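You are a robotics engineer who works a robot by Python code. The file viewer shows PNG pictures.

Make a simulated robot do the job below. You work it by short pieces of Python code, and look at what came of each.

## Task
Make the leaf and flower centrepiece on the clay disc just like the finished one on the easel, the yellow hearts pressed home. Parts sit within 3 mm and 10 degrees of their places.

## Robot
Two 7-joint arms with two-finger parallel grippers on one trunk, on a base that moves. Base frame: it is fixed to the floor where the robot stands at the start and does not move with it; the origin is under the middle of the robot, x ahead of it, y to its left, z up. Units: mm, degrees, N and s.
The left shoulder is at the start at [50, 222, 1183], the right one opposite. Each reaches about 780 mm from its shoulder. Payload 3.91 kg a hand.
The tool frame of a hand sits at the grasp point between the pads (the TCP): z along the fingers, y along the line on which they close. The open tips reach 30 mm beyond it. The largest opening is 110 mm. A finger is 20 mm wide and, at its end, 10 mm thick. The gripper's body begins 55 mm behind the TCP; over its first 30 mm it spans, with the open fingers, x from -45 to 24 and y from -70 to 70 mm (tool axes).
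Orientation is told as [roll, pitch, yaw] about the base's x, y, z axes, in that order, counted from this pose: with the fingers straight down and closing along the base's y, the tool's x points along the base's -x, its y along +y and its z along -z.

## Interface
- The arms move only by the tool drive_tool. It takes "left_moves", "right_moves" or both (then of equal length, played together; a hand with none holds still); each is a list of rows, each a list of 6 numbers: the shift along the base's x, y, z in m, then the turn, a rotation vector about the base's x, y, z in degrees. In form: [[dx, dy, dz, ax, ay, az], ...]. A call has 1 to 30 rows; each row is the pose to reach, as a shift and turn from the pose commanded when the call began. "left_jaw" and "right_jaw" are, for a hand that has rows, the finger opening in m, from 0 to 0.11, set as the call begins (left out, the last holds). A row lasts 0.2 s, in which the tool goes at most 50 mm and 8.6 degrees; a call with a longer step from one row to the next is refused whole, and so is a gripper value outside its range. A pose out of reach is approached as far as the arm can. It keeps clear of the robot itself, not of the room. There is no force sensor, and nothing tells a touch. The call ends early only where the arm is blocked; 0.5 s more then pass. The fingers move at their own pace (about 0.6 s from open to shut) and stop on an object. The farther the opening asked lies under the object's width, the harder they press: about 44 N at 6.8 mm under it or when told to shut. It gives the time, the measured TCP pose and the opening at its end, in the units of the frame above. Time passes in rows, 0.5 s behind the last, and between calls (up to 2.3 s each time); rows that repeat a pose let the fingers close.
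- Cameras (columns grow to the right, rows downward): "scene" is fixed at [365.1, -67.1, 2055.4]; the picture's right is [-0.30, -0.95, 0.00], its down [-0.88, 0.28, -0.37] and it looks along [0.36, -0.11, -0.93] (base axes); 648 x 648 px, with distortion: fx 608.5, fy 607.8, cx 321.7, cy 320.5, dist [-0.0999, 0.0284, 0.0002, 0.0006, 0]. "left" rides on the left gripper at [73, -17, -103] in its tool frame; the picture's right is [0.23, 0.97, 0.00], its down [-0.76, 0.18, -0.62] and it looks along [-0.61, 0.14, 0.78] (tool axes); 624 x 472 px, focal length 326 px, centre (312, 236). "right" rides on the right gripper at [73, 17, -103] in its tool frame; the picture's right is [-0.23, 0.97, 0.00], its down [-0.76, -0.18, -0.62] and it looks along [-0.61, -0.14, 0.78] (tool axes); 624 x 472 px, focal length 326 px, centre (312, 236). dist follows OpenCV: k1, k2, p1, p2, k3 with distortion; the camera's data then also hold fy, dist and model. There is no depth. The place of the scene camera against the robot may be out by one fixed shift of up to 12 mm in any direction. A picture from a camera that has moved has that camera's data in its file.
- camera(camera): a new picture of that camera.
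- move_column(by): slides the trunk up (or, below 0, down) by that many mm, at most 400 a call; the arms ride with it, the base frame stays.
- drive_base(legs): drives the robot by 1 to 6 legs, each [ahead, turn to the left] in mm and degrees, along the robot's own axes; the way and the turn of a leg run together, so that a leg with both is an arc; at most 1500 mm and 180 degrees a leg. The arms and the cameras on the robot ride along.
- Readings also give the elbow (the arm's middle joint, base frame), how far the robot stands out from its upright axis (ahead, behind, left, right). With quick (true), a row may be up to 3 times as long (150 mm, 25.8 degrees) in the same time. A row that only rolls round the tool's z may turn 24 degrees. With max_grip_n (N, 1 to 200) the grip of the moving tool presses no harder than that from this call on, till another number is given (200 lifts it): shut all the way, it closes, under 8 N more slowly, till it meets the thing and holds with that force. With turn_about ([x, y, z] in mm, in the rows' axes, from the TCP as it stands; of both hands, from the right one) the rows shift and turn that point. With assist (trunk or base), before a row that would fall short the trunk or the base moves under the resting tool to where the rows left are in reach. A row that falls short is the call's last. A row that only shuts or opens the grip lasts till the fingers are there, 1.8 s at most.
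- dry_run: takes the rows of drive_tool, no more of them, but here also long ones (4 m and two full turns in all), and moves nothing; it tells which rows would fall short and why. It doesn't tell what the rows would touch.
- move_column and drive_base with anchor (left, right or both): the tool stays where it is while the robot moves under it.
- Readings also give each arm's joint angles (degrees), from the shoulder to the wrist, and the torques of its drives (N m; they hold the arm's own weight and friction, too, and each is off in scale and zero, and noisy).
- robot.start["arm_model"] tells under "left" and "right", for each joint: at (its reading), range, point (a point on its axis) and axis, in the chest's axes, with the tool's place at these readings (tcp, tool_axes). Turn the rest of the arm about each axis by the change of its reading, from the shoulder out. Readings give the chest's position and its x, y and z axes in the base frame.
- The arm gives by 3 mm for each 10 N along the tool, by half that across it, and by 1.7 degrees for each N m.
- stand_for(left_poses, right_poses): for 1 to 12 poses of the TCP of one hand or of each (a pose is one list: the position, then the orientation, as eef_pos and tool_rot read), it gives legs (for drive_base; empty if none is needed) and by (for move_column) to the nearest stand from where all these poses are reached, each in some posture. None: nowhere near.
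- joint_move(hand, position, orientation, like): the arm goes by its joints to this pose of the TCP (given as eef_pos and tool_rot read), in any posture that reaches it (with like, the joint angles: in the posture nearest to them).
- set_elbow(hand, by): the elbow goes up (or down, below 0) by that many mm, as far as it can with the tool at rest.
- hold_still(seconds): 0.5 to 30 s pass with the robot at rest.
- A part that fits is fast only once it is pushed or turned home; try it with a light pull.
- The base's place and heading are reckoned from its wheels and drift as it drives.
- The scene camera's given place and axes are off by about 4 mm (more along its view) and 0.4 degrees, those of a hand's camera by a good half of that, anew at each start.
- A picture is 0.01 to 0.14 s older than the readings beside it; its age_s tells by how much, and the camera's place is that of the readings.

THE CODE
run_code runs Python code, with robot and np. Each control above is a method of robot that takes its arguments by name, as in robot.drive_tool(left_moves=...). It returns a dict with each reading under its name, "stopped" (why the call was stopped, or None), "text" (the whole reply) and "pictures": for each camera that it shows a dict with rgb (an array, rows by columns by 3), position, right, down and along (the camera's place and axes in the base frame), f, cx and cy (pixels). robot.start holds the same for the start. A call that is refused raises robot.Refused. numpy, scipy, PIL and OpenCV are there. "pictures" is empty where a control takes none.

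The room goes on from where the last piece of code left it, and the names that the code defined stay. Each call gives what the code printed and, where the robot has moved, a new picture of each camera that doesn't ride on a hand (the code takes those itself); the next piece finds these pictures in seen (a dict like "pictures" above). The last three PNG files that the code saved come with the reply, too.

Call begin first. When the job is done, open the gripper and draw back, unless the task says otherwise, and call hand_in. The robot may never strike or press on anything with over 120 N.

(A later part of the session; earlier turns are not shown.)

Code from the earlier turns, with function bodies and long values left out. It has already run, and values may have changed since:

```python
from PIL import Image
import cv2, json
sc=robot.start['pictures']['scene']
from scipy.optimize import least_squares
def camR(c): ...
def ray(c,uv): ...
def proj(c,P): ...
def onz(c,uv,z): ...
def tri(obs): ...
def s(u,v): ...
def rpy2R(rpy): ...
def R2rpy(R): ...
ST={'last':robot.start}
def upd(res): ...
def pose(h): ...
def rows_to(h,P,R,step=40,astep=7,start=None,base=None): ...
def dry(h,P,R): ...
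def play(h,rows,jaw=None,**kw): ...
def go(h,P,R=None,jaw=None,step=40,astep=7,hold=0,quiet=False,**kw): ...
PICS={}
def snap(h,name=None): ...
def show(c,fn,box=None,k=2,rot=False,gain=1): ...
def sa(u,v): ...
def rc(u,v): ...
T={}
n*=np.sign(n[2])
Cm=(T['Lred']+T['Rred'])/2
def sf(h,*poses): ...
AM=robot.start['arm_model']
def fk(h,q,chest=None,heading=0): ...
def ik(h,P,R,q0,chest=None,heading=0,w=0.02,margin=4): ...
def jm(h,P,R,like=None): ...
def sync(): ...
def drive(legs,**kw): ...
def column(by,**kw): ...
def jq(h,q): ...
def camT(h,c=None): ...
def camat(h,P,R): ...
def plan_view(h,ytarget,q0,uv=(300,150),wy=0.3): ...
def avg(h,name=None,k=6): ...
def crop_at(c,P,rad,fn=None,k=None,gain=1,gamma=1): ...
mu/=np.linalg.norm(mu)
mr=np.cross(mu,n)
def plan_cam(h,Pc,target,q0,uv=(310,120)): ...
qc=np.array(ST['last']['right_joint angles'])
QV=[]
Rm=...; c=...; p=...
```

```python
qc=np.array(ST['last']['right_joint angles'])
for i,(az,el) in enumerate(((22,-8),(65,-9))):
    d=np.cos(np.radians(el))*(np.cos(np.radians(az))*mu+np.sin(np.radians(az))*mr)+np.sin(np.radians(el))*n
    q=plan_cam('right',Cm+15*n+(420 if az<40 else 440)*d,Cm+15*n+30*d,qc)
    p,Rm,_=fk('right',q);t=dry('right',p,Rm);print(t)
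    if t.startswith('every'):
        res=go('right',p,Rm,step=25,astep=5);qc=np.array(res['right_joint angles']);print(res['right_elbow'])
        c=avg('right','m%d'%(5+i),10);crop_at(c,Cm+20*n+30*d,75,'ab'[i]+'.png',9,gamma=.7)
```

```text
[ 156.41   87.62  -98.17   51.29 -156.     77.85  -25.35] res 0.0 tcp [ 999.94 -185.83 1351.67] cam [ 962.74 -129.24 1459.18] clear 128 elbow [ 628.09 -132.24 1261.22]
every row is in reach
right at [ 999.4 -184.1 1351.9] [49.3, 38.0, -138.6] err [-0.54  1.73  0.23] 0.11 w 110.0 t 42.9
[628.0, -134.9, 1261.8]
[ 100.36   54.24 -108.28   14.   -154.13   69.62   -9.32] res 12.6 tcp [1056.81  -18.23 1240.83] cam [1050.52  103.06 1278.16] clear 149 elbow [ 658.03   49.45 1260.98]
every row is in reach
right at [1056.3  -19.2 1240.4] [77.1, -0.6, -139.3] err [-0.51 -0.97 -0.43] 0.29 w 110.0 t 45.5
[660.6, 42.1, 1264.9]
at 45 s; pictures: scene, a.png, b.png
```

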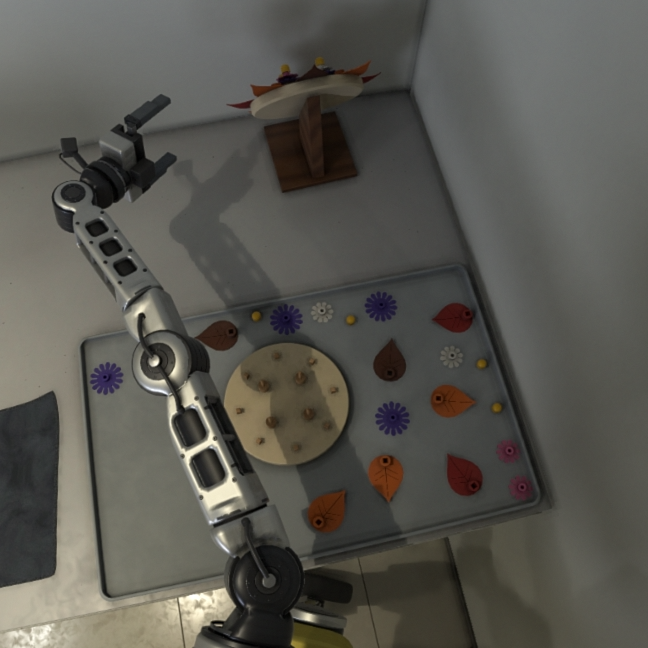

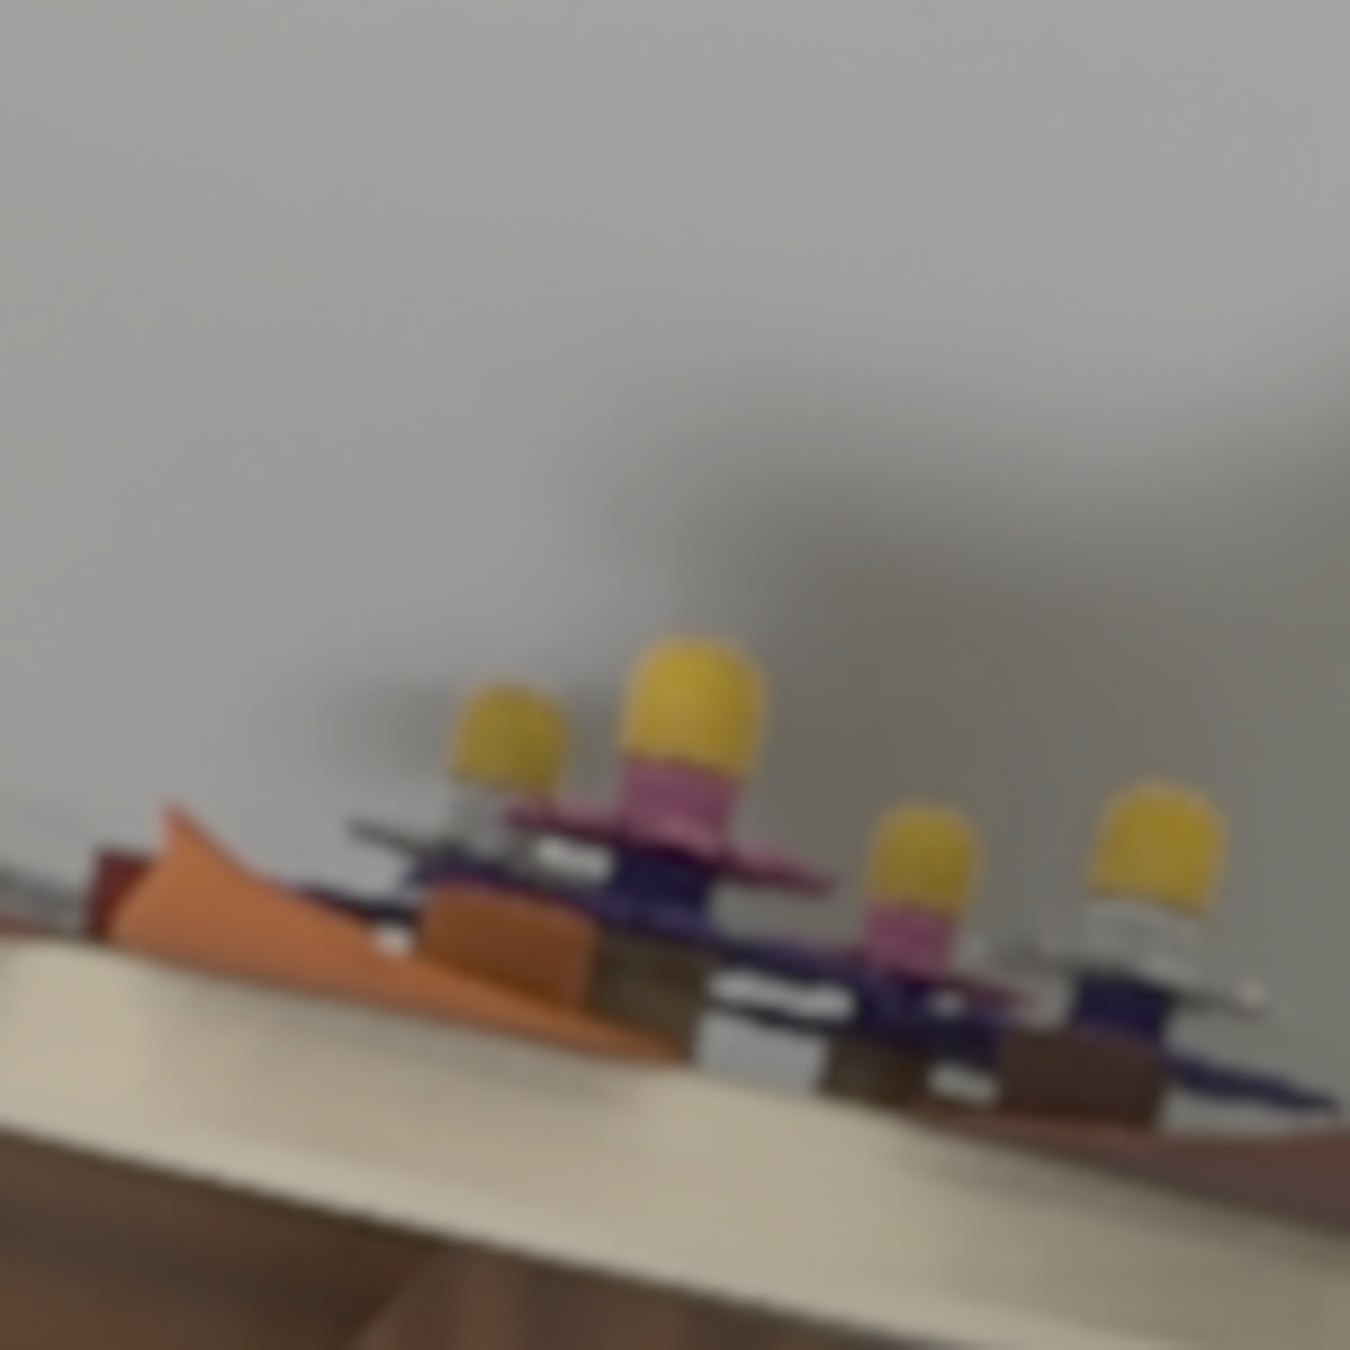

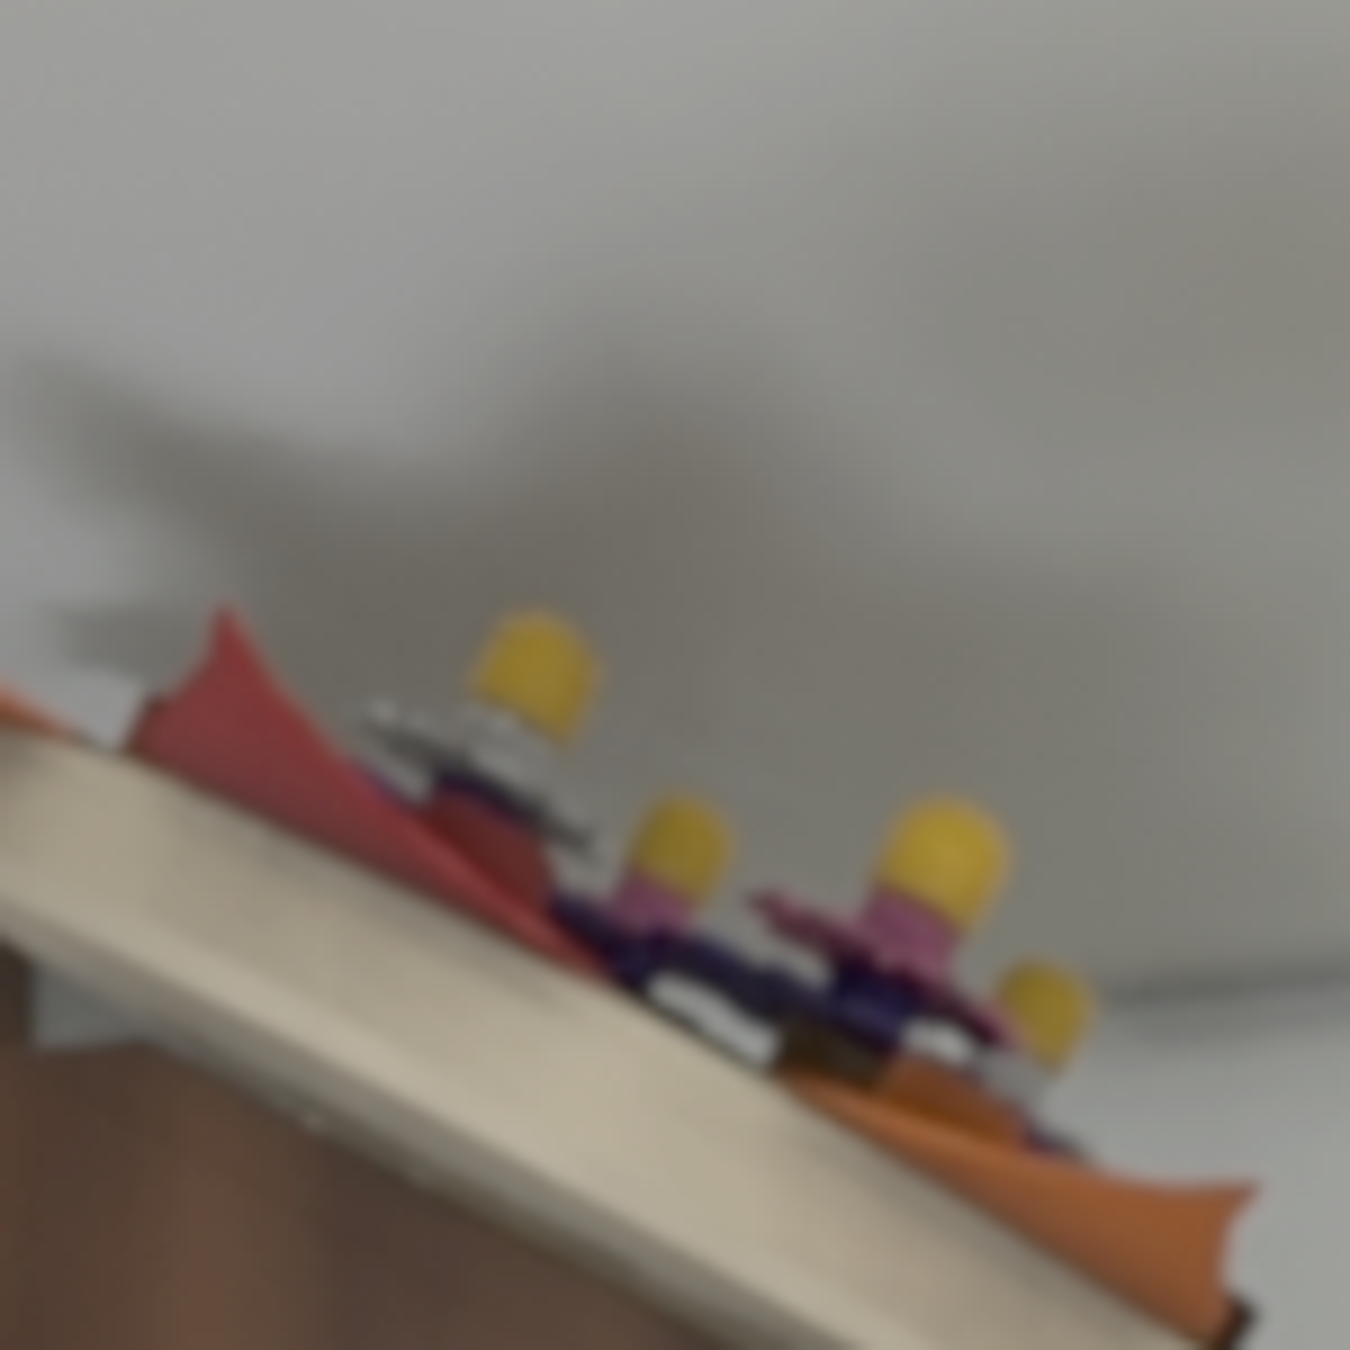

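```python
PARTS={'orA':(775,846),'orB':(976,662),'orC':(1135,475),'orD':(247,333),'brA':(513,274),'brB':(989,400),'rdA':(1222,220),'rdB':(1242,737),
 'puA':(136,411),'puB':(678,233),'puC':(964,194),'puD':(999,533),'whA':(786,212),'whB':(1177,346),'pkA':(1348,632),'pkB':(1386,742),
 'heA':(590,228),'heB':(872,240),'heC':(1265,372),'heD':(1310,503)}
TIPS={'orA':(857,751),'orB':(988,787),'orC':(1251,486),'orD':(363,335),'brA':(403,293),'brB':(996,294),'rdA':(1115,239),'rdB':(1163,641)}
PP={k:onz(sc,s(*v),996) for k,v in PARTS.items()}
ANG={}
for k in PP:
    if k in TIPS:
        d=onz(sc,s(*TIPS[k]),994)-PP[k];ANG[k]=np.degrees(np.arctan2(d[1],d[0]));print(k,PP[k],'dir %.1f len %.1f'%(ANG[k],np.linalg.norm(d[:2])))
    else: print(k,PP[k])
for uv in [(652,348),(757,364),(821,450),(803,557),(710,622),(599,603),(539,513),(561,407)]: print(onz(sc,s(*uv),1012))
q,e=ik('right',np.array([750,0,1250.]),rpy2R([0,0,0]),[120,50,-100,60,-40,100,-120]);print(q,e)
print(ST['last']['right_joint angles'])
print(dry('right',[750,0,1250],rpy2R([0,0,-90])),dry('right',[750,0,1250],rpy2R([0,0,0])))
```

```text
orA [427.01 -80.08 996.  ] dir -59.1 len 70.0
orB [ 489.74 -221.07  996.  ] dir 166.2 len 70.3
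orC [ 565.34 -349.02  996.  ] dir -113.0 len 70.3
orD [814.04 141.03 996.  ] dir -107.9 len 72.3
brA [802.19 -26.8  996.  ] dir 82.4 len 69.5
brB [ 636.02 -281.49  996.  ] dir -23.6 len 69.6
rdA [ 702.82 -462.62  996.  ] dir 82.5 len 69.7
rdB [ 402.49 -351.64  996.  ] dir 19.1 len 69.3
puA [784.92 217.08 996.  ]
puB [ 797.69 -132.64  996.  ]
puC [ 768.82 -312.66  996.  ]
puD [ 557.03 -259.38  996.  ]
whA [ 790.92 -201.52  996.  ]
whB [ 633.43 -403.62  996.  ]
pkA [ 438.79 -433.91  996.  ]
pkB [ 373.62 -429.75  996.  ]
heA [817.63 -80.81 996.  ]
heB [ 756.56 -247.12  996.  ]
heC [ 601.28 -449.12  996.  ]
heD [ 516.97 -442.98  996.  ]
[ 723.94  -95.69 1012.  ]
[ 695.24 -153.05 1012.  ]
[ 632.9  -173.25 1012.  ]
[ 575.17 -143.66 1012.  ]
[ 555.23  -81.56 1012.  ]
[ 584.69  -23.92 1012.  ]
[ 646.03   -4.56 1012.  ]
[ 704.57  -33.64 1012.  ]
[  44.05  114.72  -24.07   92.    -70.42  111.   -129.03] 0.0384472587917451
[102.5, 55.2, -115.6, 16.9, -148.8, 70.5, -8.1]
right hand would fall short: row 8, 9, 10, 11, 12, 13 (row 8: joint 1, 6 at its end (1 is at the shoulder); short by 11.0 mm and 3.0 degrees; another posture of the arm reaches the last pose; with assist the robot looks for a place from which the rows are in reach) every row is in reach
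at 45 s; pictures: scene
```

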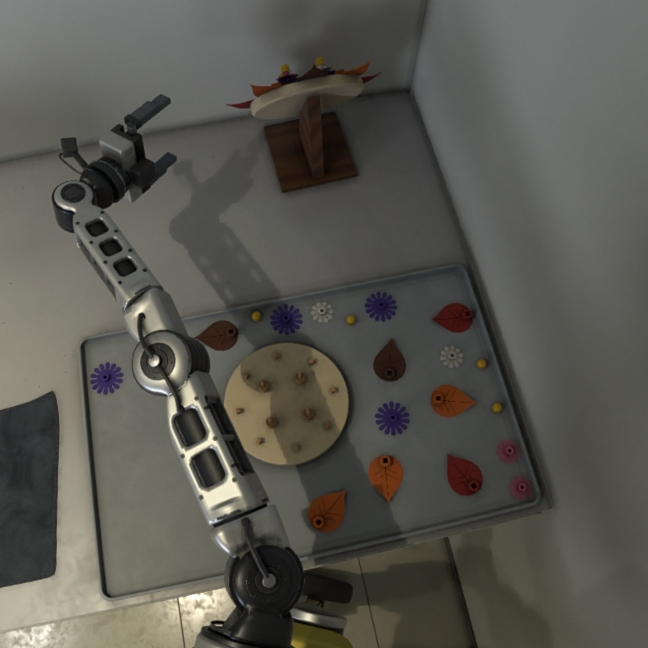

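```python
res=go('right',[900,80,1330],rpy2R([40,0,-110]));print(res['right_joint angles'],res['right_elbow'])
qb,e=ik('right',np.array([620,250,1300.]),rpy2R([0,0,60]),[130,30,-106,70,-45,100,-120]);print(qb,e)
qa=np.array(ST['last']['right_joint angles'])
for t in np.linspace(0,1,5):
    p,Rm,pts=fk('right',qa+(qb-qa)*t);print(p,pts[3],pts[5])
```

```text
right at [ 898.4   80.3 1329.3] [39.9, 0.1, -109.7] err [-1.6  0.3 -0.7] 0.33 w 110.0 t 47.7
[135.1, 72.9, -100.6, 72.4, -129.1, 109.4, -31.6] [645.4, -70.0, 1310.6]
[ 142.65   56.1  -112.57   92.3   -60.63  111.   -144.54] 0.006242820512085524
[ 899.16   79.65 1330.88] [ 644.62  -70.2  1310.8 ] [ 784.42  120.21 1476.79]
[ 846.05  154.08 1326.26] [ 643.37  -55.66 1327.18] [ 746.59  160.74 1488.02]
[ 777.09  209.04 1318.41] [ 640.16  -41.7  1343.88] [ 705.68  196.05 1494.  ]
[ 699.33  241.02 1308.74] [ 635.01  -28.38 1360.73] [ 663.06  225.86 1494.63]
[ 620.  250. 1300.] [ 627.97  -15.78 1377.56] [ 620.12  250.03 1490.  ]
at 48 s; pictures: scene
```

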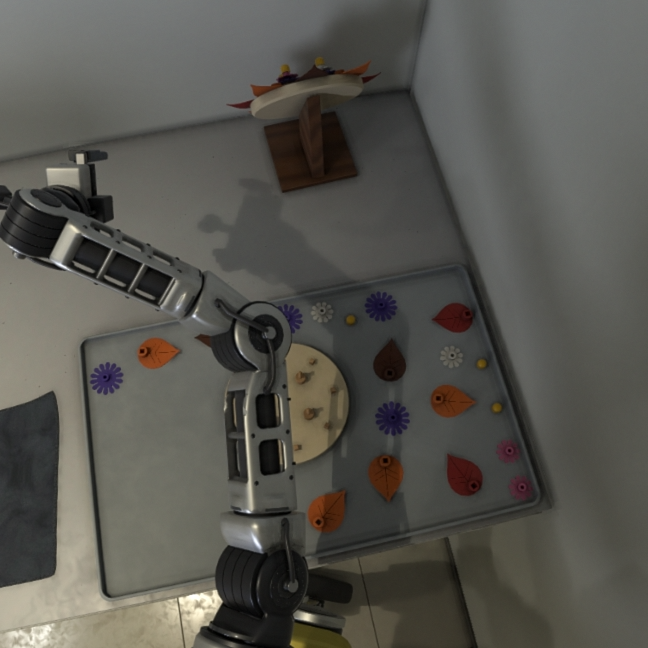

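```python
qb,e=ik('right',np.array([620,250,1280.]),rpy2R([0,0,-40]),[135,50,-110,90,-55,105,-40]);print(qb,e)
jq('right',qb)
res=drive([[0,-35]]);print(res['text'])
print(dry('right',[640,-87,1160],rpy2R([0,0,-96])))
```

```text
[ 139.77   58.3  -111.03   95.55  -62.49  109.53  -43.24] 0.001951131674294728
right jm at [ 619.3  250.5 1281.2] [-0.2, -0.1, -39.8] [139.3, 58.0, -110.3, 95.2, -62.6, 110.1, -43.3] elbow [634.0, -19.6, 1364.8]
None [152.9, 75.5, 25.0] [148.8, 74.2, 1237.2]
time: 52.2
left_eef_pos: [362.8, 392.9, 1380.9]
left_tool_rot: [0.2, -0.3, 25.1]
left_grip_width: 109.9
left_joint angles: [148.6, 41.5, -102.0, 92.2, -43.9, 114.9, -123.4]
left_joint torques: [8.29, -1.87, 3.69, -2.88, 0.1, 0.22, -0.02]
left_elbow: [138.9, 514.3, 1437.0]
right_eef_pos: [636.1, -48.2, 1279.9]
right_tool_rot: [0.0, -0.1, -74.8]
right_grip_width: 110.0
right_joint angles: [139.3, 58.2, -110.2, 95.3, -62.6, 110.0, -42.9]
right_joint torques: [6.35, -4.57, 4.61, -2.69, 0.12, -0.03, 0.09]
right_elbow: [498.9, -277.0, 1362.4]
trunk travel left (down, up): [-479.0, 4.0]
robot x, y, heading: [152.9, 75.5, 25.0]
stands out: [462.0, 293.0, 472.0, 534.0]
chest position: [148.8, 74.2, 1237.2]
chest axes: [[0.9066, 0.4221, 0.0001], [-0.4221, 0.9066, 0.0002], [0.0, -0.0002, 1.0]]
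every row is in reach
at 52 s; pictures: scene
```

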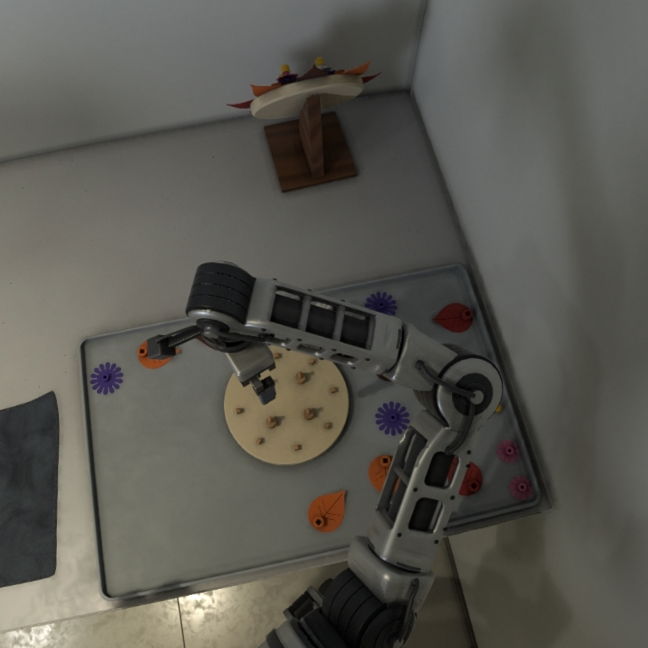

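```python
res=go('right',[640,-100,1150],rpy2R([0,0,-96]));print(res['right_joint angles'],res['right_elbow'])
c=avg('right','d0');show(c,'a.png',k=2)
res=go('right',[640,-100,1105],rpy2R([0,0,-96]));print(res['right_joint angles'],res['right_elbow'])
c=avg('right','d1');show(c,'b.png',(120,0,480,300),k=4)
```

```text
right at [ 640.5 -100.9 1149.2] [-0.1, -0.1, -96.1] err [ 0.5 -0.9 -0.8] 0.17 w 110.0 t 53.5
[130.2, 75.6, -116.0, 110.3, -76.5, 99.2, -25.4] [476.7, -331.7, 1288.8]
right at [ 639.5 -101.5 1104.8] [-0.1, -0.2, -95.8] err [-0.5 -1.5 -0.2] 0.30 w 110.0 t 54.2
[127.1, 77.0, -120.7, 112.8, -80.6, 92.5, -25.4] [473.3, -335.8, 1280.7]
at 54 s; pictures: scene, a.png, b.png
```

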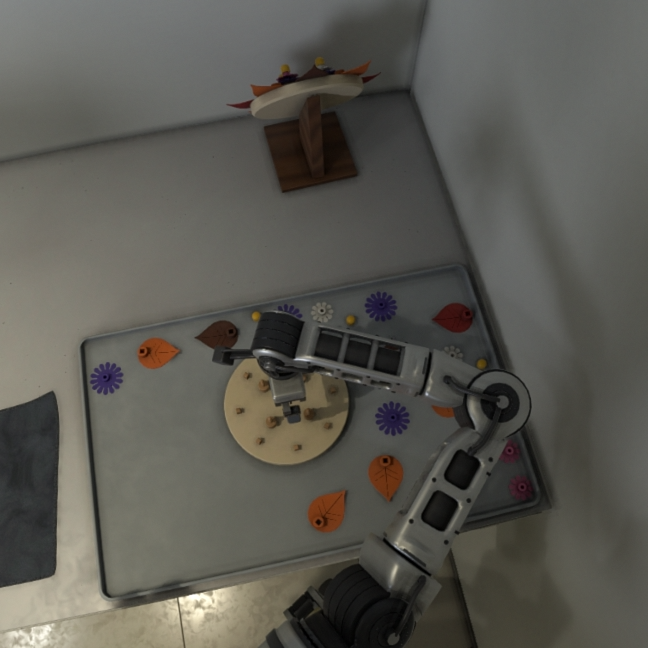

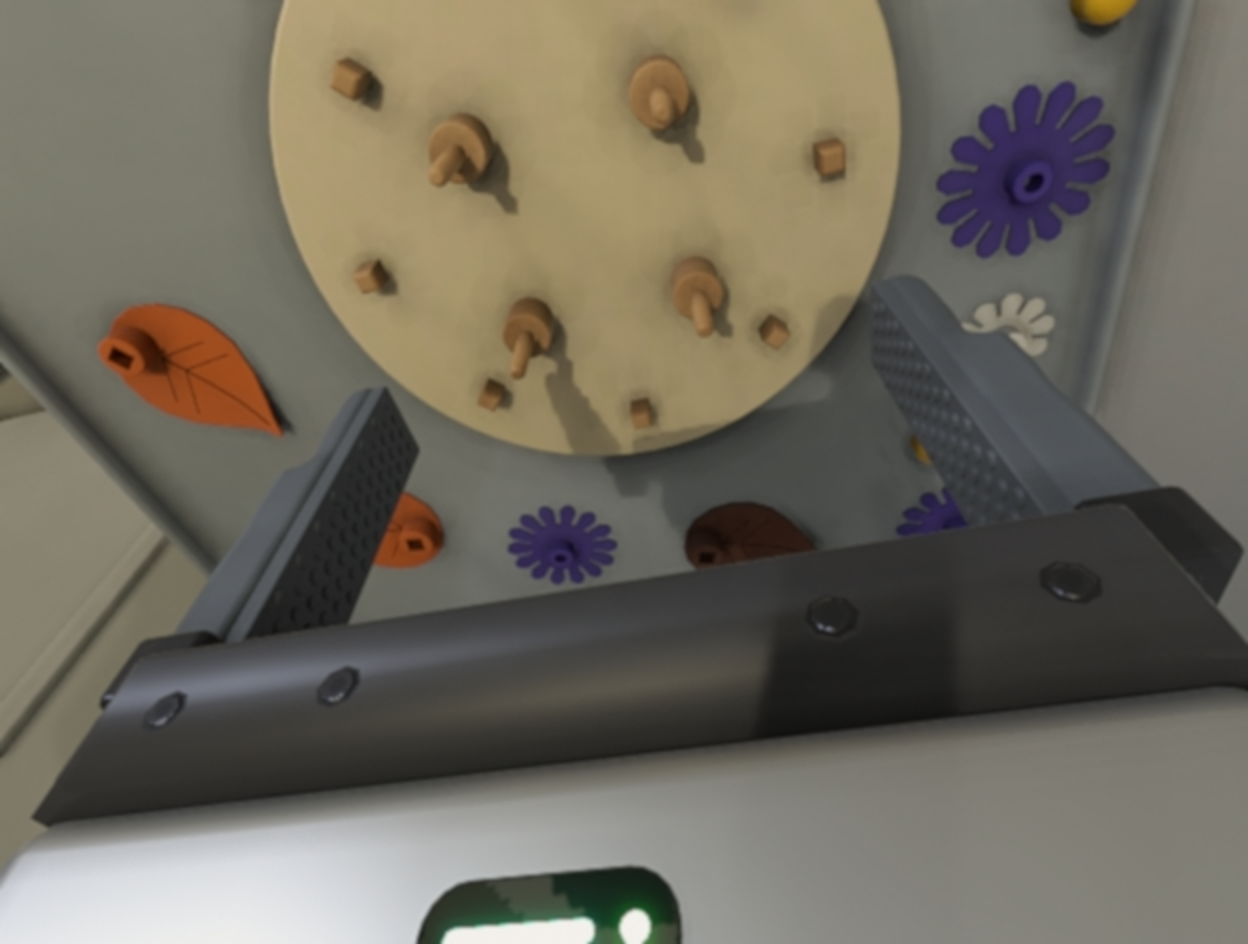

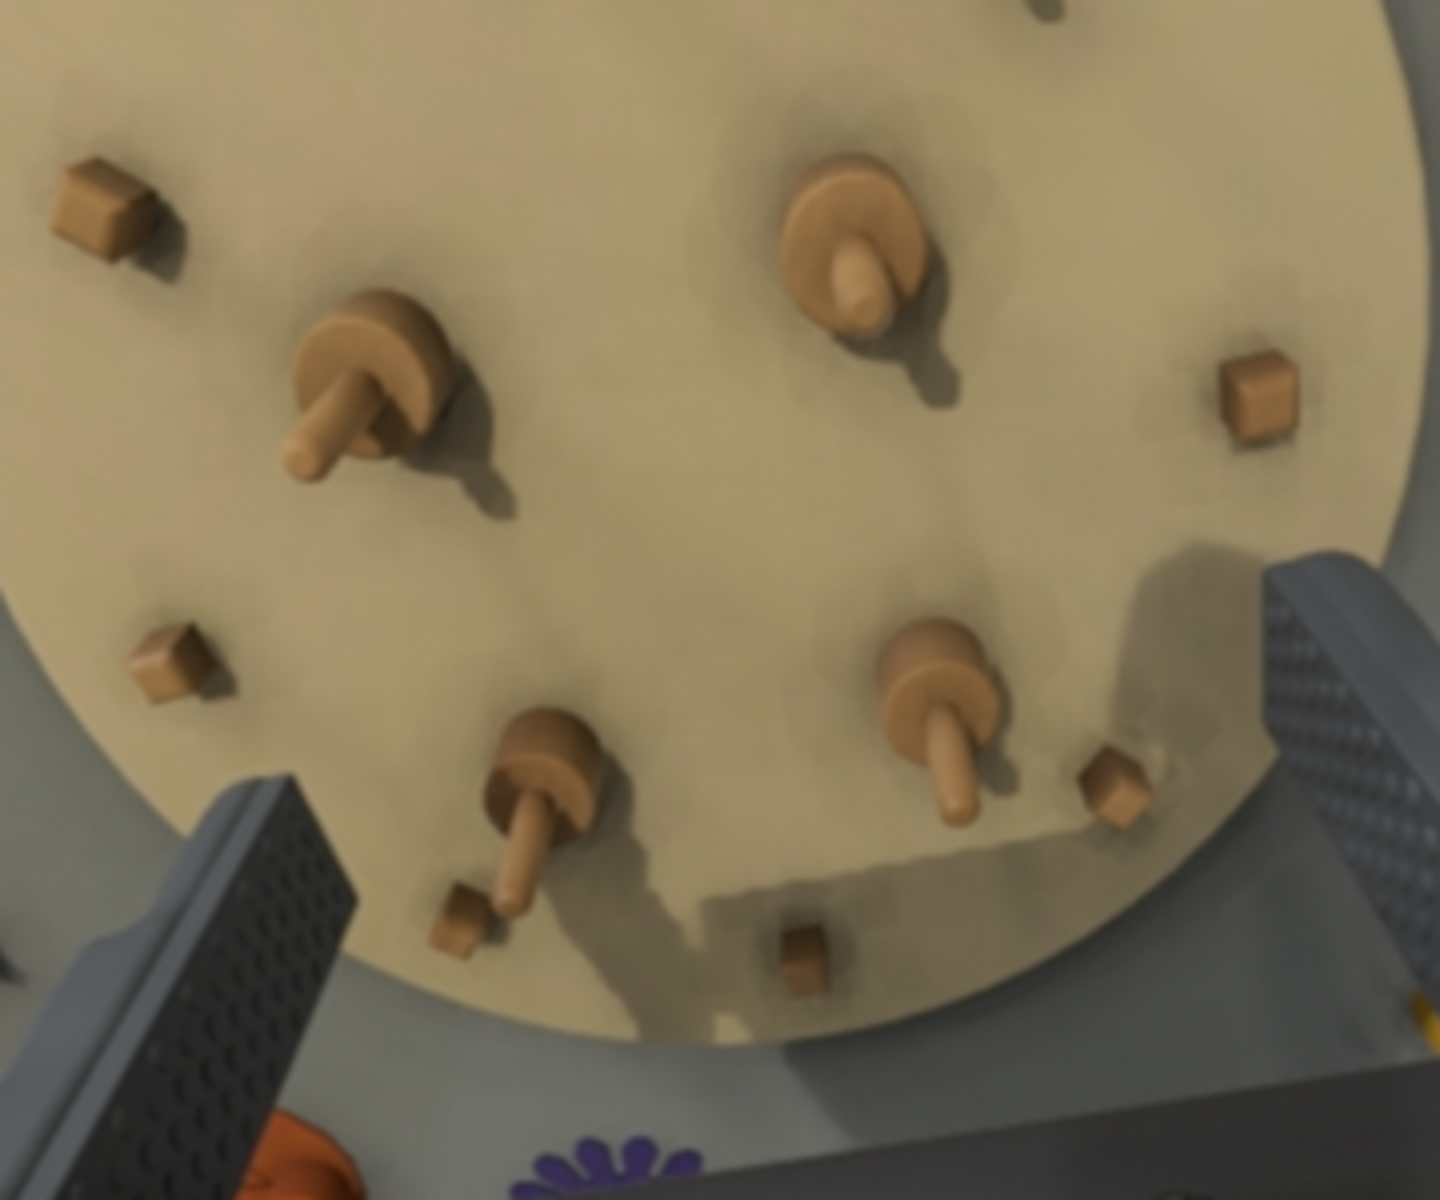

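```python
def wall_y(x): return -464-0.106*(x-340)
def tiltR(yaw,tilt=0,side=0):
    # tilt>0: hand leans toward its camera side (tool +x)
    return rpy2R([side,-tilt,yaw])
DC=np.array([640,-88.,0])
CAL=['d0','d1']
views=[(-140,0,0,1150,25),(-185,0,0,1110,0),(-230,0,0,1150,25),(-250,0,0,1100,-20),(-185,15,0,1130,10),(-140,-12,0,1120,40),(-96,0,15,1130,15),(-96,15,-12,1110,0),(-50,0,0,1100,20),(-5,0,0,1150,25),(30,0,0,1105,0),(-50,-12,10,1140,50),(-96,0,0,1190,50)]
for i,(yaw,ti,si,z,off) in enumerate(views):
    Rm=tiltR(yaw,ti,si);P=DC+np.array([0,0,z])+off*rpy2R([0,0,yaw])[:,0]
    t=dry('right',P,Rm)
    if not t.startswith('every'): print(i,t);continue
    res=go('right',P,Rm,quiet=True);e=res['right_elbow']
    print(i,pose('right')[0]-P,res['right_joint angles'],e,'wall %.0f'%(e[1]-wall_y(e[0])))
    avg('right','c%d'%i,4);CAL.append('c%d'%i)
    if e[1]-wall_y(e[0])<100: print('elbow near wall');break
def sheet(ims,cols,fn):
    w=max(i.width for i in ims);h=max(i.height for i in ims)
    S=Image.new('RGB',(w*cols,h*((len(ims)+cols-1)//cols)))
    for k,i in enumerate(ims):S.paste(i,((k%cols)*w,(k//cols)*h))
    S.save(fn)
sheet([show(PICS[k],None,(60,0,560,320),k=0.8) for k in CAL],4,'a.png')
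```

```text
0 [ 0.85 -0.47  0.  ] [130.3, 68.1, -119.4, 105.0, -74.1, 94.6, 19.0] [493.6, -305.1, 1309.7] wall 175
1 [-0.5 -1.8  0.5] [130.1, 74.7, -123.4, 112.7, -78.8, 91.1, 65.2] [476.7, -332.5, 1289.8] wall 146
2 [-0.57 -0.45  0.3 ] [132.4, 74.4, -119.6, 106.2, -76.6, 98.2, 105.1] [479.3, -331.1, 1295.6] wall 148
3 [ 0.54 -0.59 -0.4 ] [125.3, 72.4, -120.8, 114.4, -79.7, 88.7, 134.0] [490.2, -320.4, 1290.7] wall 160
4 [ 0.64 -0.73  0.5 ] [123.4, 68.1, -117.4, 96.6, -65.3, 100.9, 57.0] [502.6, -304.5, 1297.6] wall 177
5 [ 0.76 -0.51  0.1 ] [122.5, 75.3, -113.6, 112.1, -83.9, 83.0, 20.3] [482.5, -325.7, 1280.5] wall 153
6 [-0.07 -0.22  1.8 ] [123.3, 76.2, -110.8, 122.4, -91.9, 92.1, -14.6] [479.4, -334.2, 1283.1] wall 145
7 [ 2.1 -0.9  0.5] [117.9, 63.0, -116.1, 100.3, -73.0, 105.6, -22.8] [520.4, -283.4, 1301.7] wall 200
8 [-0.24 -2.32 -0.4 ] [118.0, 74.7, -111.3, 115.3, -80.9, 92.3, -65.7] [486.7, -327.6, 1277.8] wall 152
9 [ 1.1  -1.98  2.  ] [123.8, 76.7, -107.1, 115.9, -76.1, 100.8, -110.8] [475.4, -331.6, 1283.1] wall 147
10 [ 1.7 -0.6 -0.7] [115.5, 76.1, -107.7, 112.4, -81.8, 94.3, -149.6] [483.0, -327.0, 1273.1] wall 152
11 [-0.46 -0.5   0.5 ] [119.7, 81.0, -104.3, 118.7, -71.5, 86.8, -65.0] [465.1, -345.9, 1265.4] wall 131
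12 [ 0.67 -1.03  1.  ] [128.3, 62.9, -110.4, 104.0, -70.1, 99.6, -19.1] [507.5, -286.0, 1326.6] wall 196
at 79 s; pictures: scene, a.png
```

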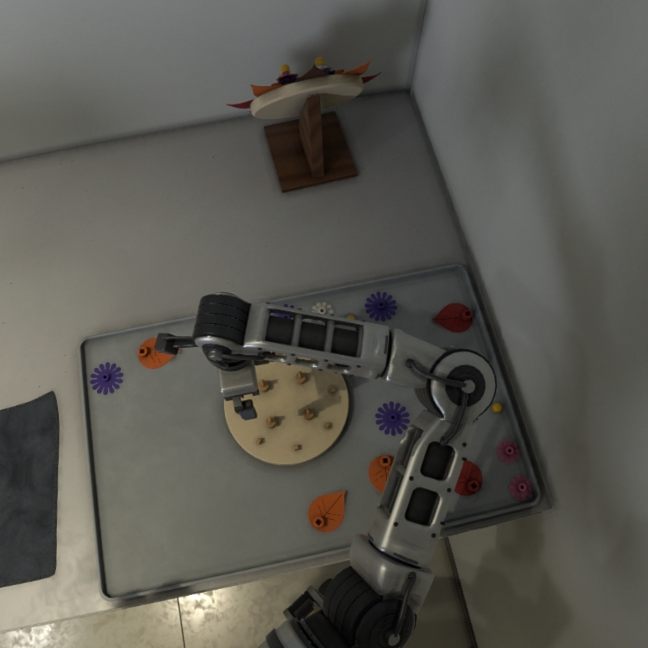

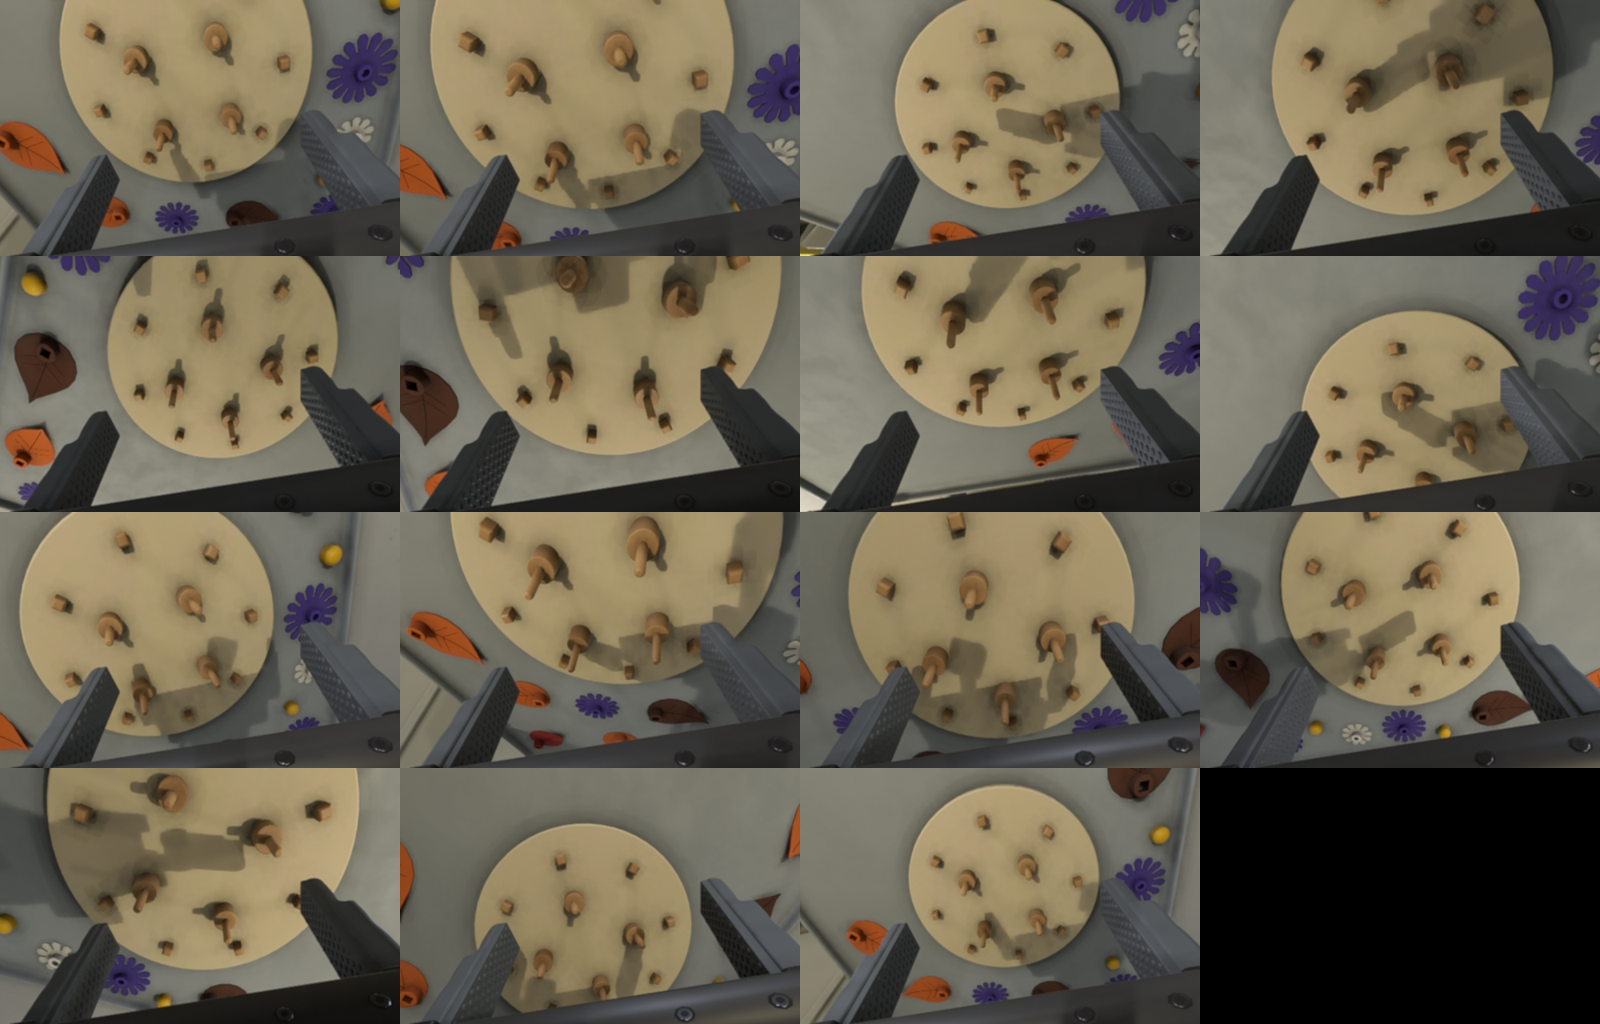

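```python
def gray(a,lo,hi): return np.repeat((np.clip((a-lo)/(hi-lo),0,1)*255).astype(np.uint8)[...,None],3,2)
ims=[]
for k in ('d1','c3'):
    a=PICS[k]['rgb'].astype(float)+1
    f1=np.log(a[...,0]/a[...,1]);f2=np.log(a[...,0]/a[...,2])
    ims+= [show(gray(f1,0,0.45),None,(110,0,500,290),2),show(gray(f2,0,1.1),None,(110,0,500,290),2)]
sheet(ims,2,'a.png')
print(PICS['d1']['rgb'][100,300],PICS['d1']['rgb'][60,328],PICS['d1']['rgb'][225,345],PICS['d1']['rgb'][100,50])
import os;print(os.cpu_count())
try:
    import numba;print('numba')
except Exception as e:print(e)
```

```text
[167 149 108] [130  96  59] [110  99  74] [123 122 108]
2
No module named 'numba'
at 79 s; pictures: a.png
```

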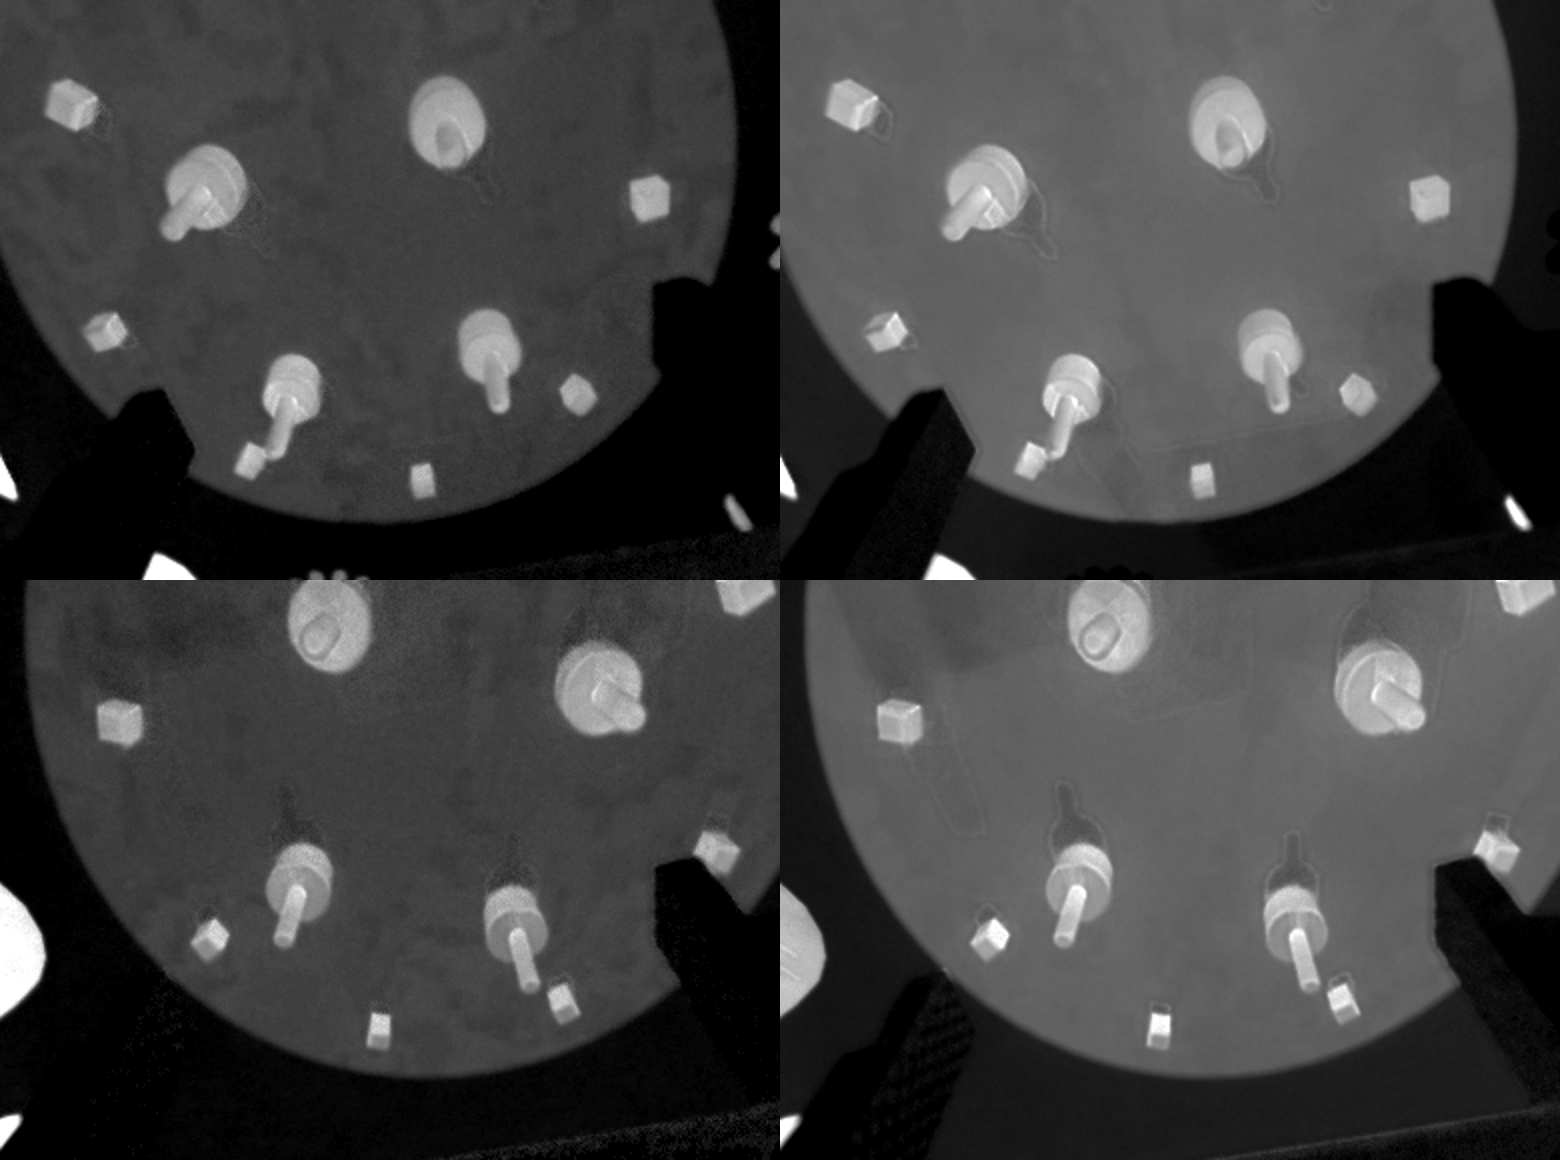

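```python
from scipy.ndimage import map_coordinates, gaussian_filter
from scipy.spatial import ConvexHull
F0=325.5
def lin(c):
    if 'lin' not in c: c['lin']=(c['rgb']/255.)**2.2
    return c['lin']
def Rz(a):
    a=np.radians(a);return np.array([[np.cos(a),-np.sin(a),0],[np.sin(a),np.cos(a),0],[0,0,1]])
def rv2R(v): return cv2.Rodrigues(np.radians(np.array(v,float)))[0]
def pj(cam,P):
    o,Rc,f=cam;Q=(P-o)@Rc
    return Q[...,:2]/Q[...,2:]*f+np.array([312.,236.])
def ring(r,z,k=32):
    a=np.arange(k)*2*np.pi/k;return np.c_[r*np.cos(a),r*np.sin(a),np.full(k,z)]
def sq(a,z): return np.array([[a,a,z],[-a,a,z],[-a,-a,z],[a,-a,z]],float)
G=dict(rp=85.,ap=3.5,hp=9.,ch=0.7,rn=47.,Rc=8.,hc=15.,Rn=2.5,hn=38.,cn=1.5,Rd=110.,zd=-1.)
def disc_bodies(g):
    B=[]
    for k in range(8):
        V=np.vstack([sq(g['ap'],0),sq(g['ap'],g['hp']-g['ch']),sq(g['ap']-g['ch'],g['hp'])])+[g['rp'],0,0]
        B.append(('peg',k,V@Rz(45*k).T))
    for k in range(4):
        o=Rz(45+90*k)@[g['rn'],0,0]
        B.append(('col',k,np.vstack([ring(g['Rc'],0),ring(g['Rc'],g['hc'])])+o))
        B.append(('pin',k,np.vstack([ring(g['Rn'],g['hc'],16),ring(g['Rn'],g['hn']-g['cn'],16),ring(g['Rn']-g['cn']*.7,g['hn'],16)])+o))
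    B.append(('rim',0,ring(g['Rd'],g['zd'],180)))
    return B
def hull_samples(uv,step=2.0):
    h=ConvexHull(uv).vertices;i=h;j=np.roll(h,-1)
    d=uv[j]-uv[i];L=np.linalg.norm(d,axis=1);cum=np.r_[0,np.cumsum(L)]
    ss=np.arange(step/2,cum[-1],step);k=np.searchsorted(cum,ss,side='right')-1
    t=(ss-cum[k])/L[k];nn=np.c_[d[k,1],-d[k,0]]/L[k,None]
    return i[k],j[k],t,nn,uv[h]
def samp(img,p):
    if img.ndim==3: return np.stack([samp(img[...,i],p) for i in range(3)],-1)
    return map_coordinates(img,[p[...,1],p[...,0]],order=1,mode='nearest')
def find_edges(Fm,p,nn,rng):
    # Fm is high inside; returns offset along the outward normal
    ts=np.arange(-rng-1,rng+1.01,0.25);tg=np.c_[-nn[:,1],nn[:,0]]
    pr=sum(samp(Fm,p[:,None,:]+ts[None,:,None]*nn[:,None,:]+e*tg[:,None,:]) for e in(-.6,0,.6))/3
    gr=np.zeros_like(pr);gr[:,3:-3]=pr[:,:-6]-pr[:,6:]
    gr=gaussian_filter(gr,(0,1.5))
    k=np.argmax(gr[:,4:-4],1)+4;r=np.arange(len(p))
    a,b,c_=gr[r,k-1],gr[r,k],gr[r,k+1];den=a-2*b+c_
    ok=(b>=a)&(b>=c_)&(den<0)
    off=ts[k]+np.where(ok,0.125*(a-c_)/np.where(ok,den,1),0)
    return off,b,ok
def chroma(c,p):
    v=samp(c['rgb'].astype(float),p)+1;return np.log(v[...,0]/v[...,1]),np.log(v[...,1]/v[...,2])
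def is_disc(c,p):
    a,b=chroma(c,p);return (a>0.06)&(a<0.19)&(b>0.22)&(b<0.45)
def is_wood(c,p):
    a,b=chroma(c,p);return (a>0.21)&(a<0.45)&(b>0.33)&(b<0.7)
def inimg(p,m=4): return (p[:,0]>m)&(p[:,0]<623-m)&(p[:,1]>m)&(p[:,1]<471-m)
def disc_meas(c,cam,D,g,rng,use=None):
    Lm=lin(c);Fw=Lm[...,0]-1.28*Lm[...,1];Fd=Lm[...,1]-1.35*Lm[...,2]
    Rd=Rz(D[3]);B=disc_bodies(g);out=[];off0=0
    uvs=[pj(cam,V@Rd.T+D[:3]) for _,_,V in B];HS=[hull_samples(uv,6 if b[0]=='rim' else 1.5) for uv,b in zip(uvs,B)]
    for bi,(ty,k,V) in enumerate(B):
        if use is None or use(ty,k):
            i,j,t,nn,poly=HS[bi];uv=uvs[bi];p=uv[i]*(1-t[:,None])+uv[j]*t[:,None]
            keep=inimg(p,rng+3)
            for bj in range(len(B)-1):
                if bj!=bi and np.linalg.norm(uvs[bj].mean(0)-uv.mean(0))<(70 if ty!='rim' else 1e9):
                    pl=HS[bj][4].astype(np.float32)
                    keep&=np.array([cv2.pointPolygonTest(pl,(float(x),float(y)),True)<-1.5 for x,y in p])
            if keep.any():
                i,j,t,nn,p=i[keep],j[keep],t[keep],nn[keep],p[keep]
                o,st,ok=find_edges(Fd if ty=='rim' else Fw,p,nn,rng);m=p+o[:,None]*nn
                if ty=='rim':
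                    a,b=chroma(c,m+3.5*nn);ok&=is_disc(c,m-3*nn)&(b<0.2)&(b>0.03)&(abs(a)<0.07)&(st>0.01)
                else: ok&=is_disc(c,m+2.5*nn)&is_wood(c,m-1.8*nn)
                out.append(np.c_[i+off0,j+off0,t,nn,m,np.full(len(t),bi)][ok])
        off0+=len(V)
    return np.vstack(out) if out else np.zeros((0,8))
def meas_res(cam,Vw,M):
    uv=pj(cam,Vw);t=M[:,2:3];p=uv[M[:,0].astype(int)]*(1-t)+uv[M[:,1].astype(int)]*t
    return ((p-M[:,5:7])*M[:,3:5]).sum(1)
def allV(g): return np.vstack([b[2] for b in disc_bodies(g)])
def draw(c,cam,bodies,box,k,fn=None,pts=None,col=(0,255,255),gamma=1):
    a=c['rgb'] if gamma==1 else (255*(c['rgb']/255.)**gamma).astype(np.uint8)
    im=np.array(show(a,None,box,k))
    f=lambda p:np.round(((p-box[:2]+.5)*k-.5)*16).astype(np.int32)
    for V in bodies:
        uv=pj(cam,V)
        if len(uv)>2: uv=uv[ConvexHull(uv).vertices]
        cv2.polylines(im,[f(uv)],True,col,1,cv2.LINE_AA,4)
    if pts is not None:
        for p in f(pts): cv2.circle(im,tuple(map(int,p)),20,(255,0,0),-1,cv2.LINE_AA,4)
    im=Image.fromarray(im)
    if fn:im.save(fn)
    return im
def cam0(c): return (np.array(c['position'],float),camR(c),F0)
# rough points
def d1(u,v): return (120+(u+.5)/4-.5,(v+.5)/4-.5)
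c0_,c1_=PICS['d0'],PICS['d1']
print(tri([(c0_,(438/2,177/2)),(c1_,d1(300,460))]),tri([(c0_,(518/2,371/2)),(c1_,d1(510,903))]))
D=np.array([640,-88,1001,-5.8])
ims=[draw(PICS[k],cam0(PICS[k]),[b[2]@Rz(D[3]).T+D[:3] for b in disc_bodies(G)],(100,0,520,300),1.8) for k in('d1','c1','c3','c9')]
sheet(ims,2,'a.png')
```

```text
(array([ 601.84,  -57.51, 1066.12]), [np.float64(0.3411172835968065), np.float64(0.3411172835969554)]) (array([ 596.06, -119.52, 1064.15]), [np.float64(0.45983062448377116), np.float64(0.4598306244837317)])
at 79 s; pictures: a.png
```

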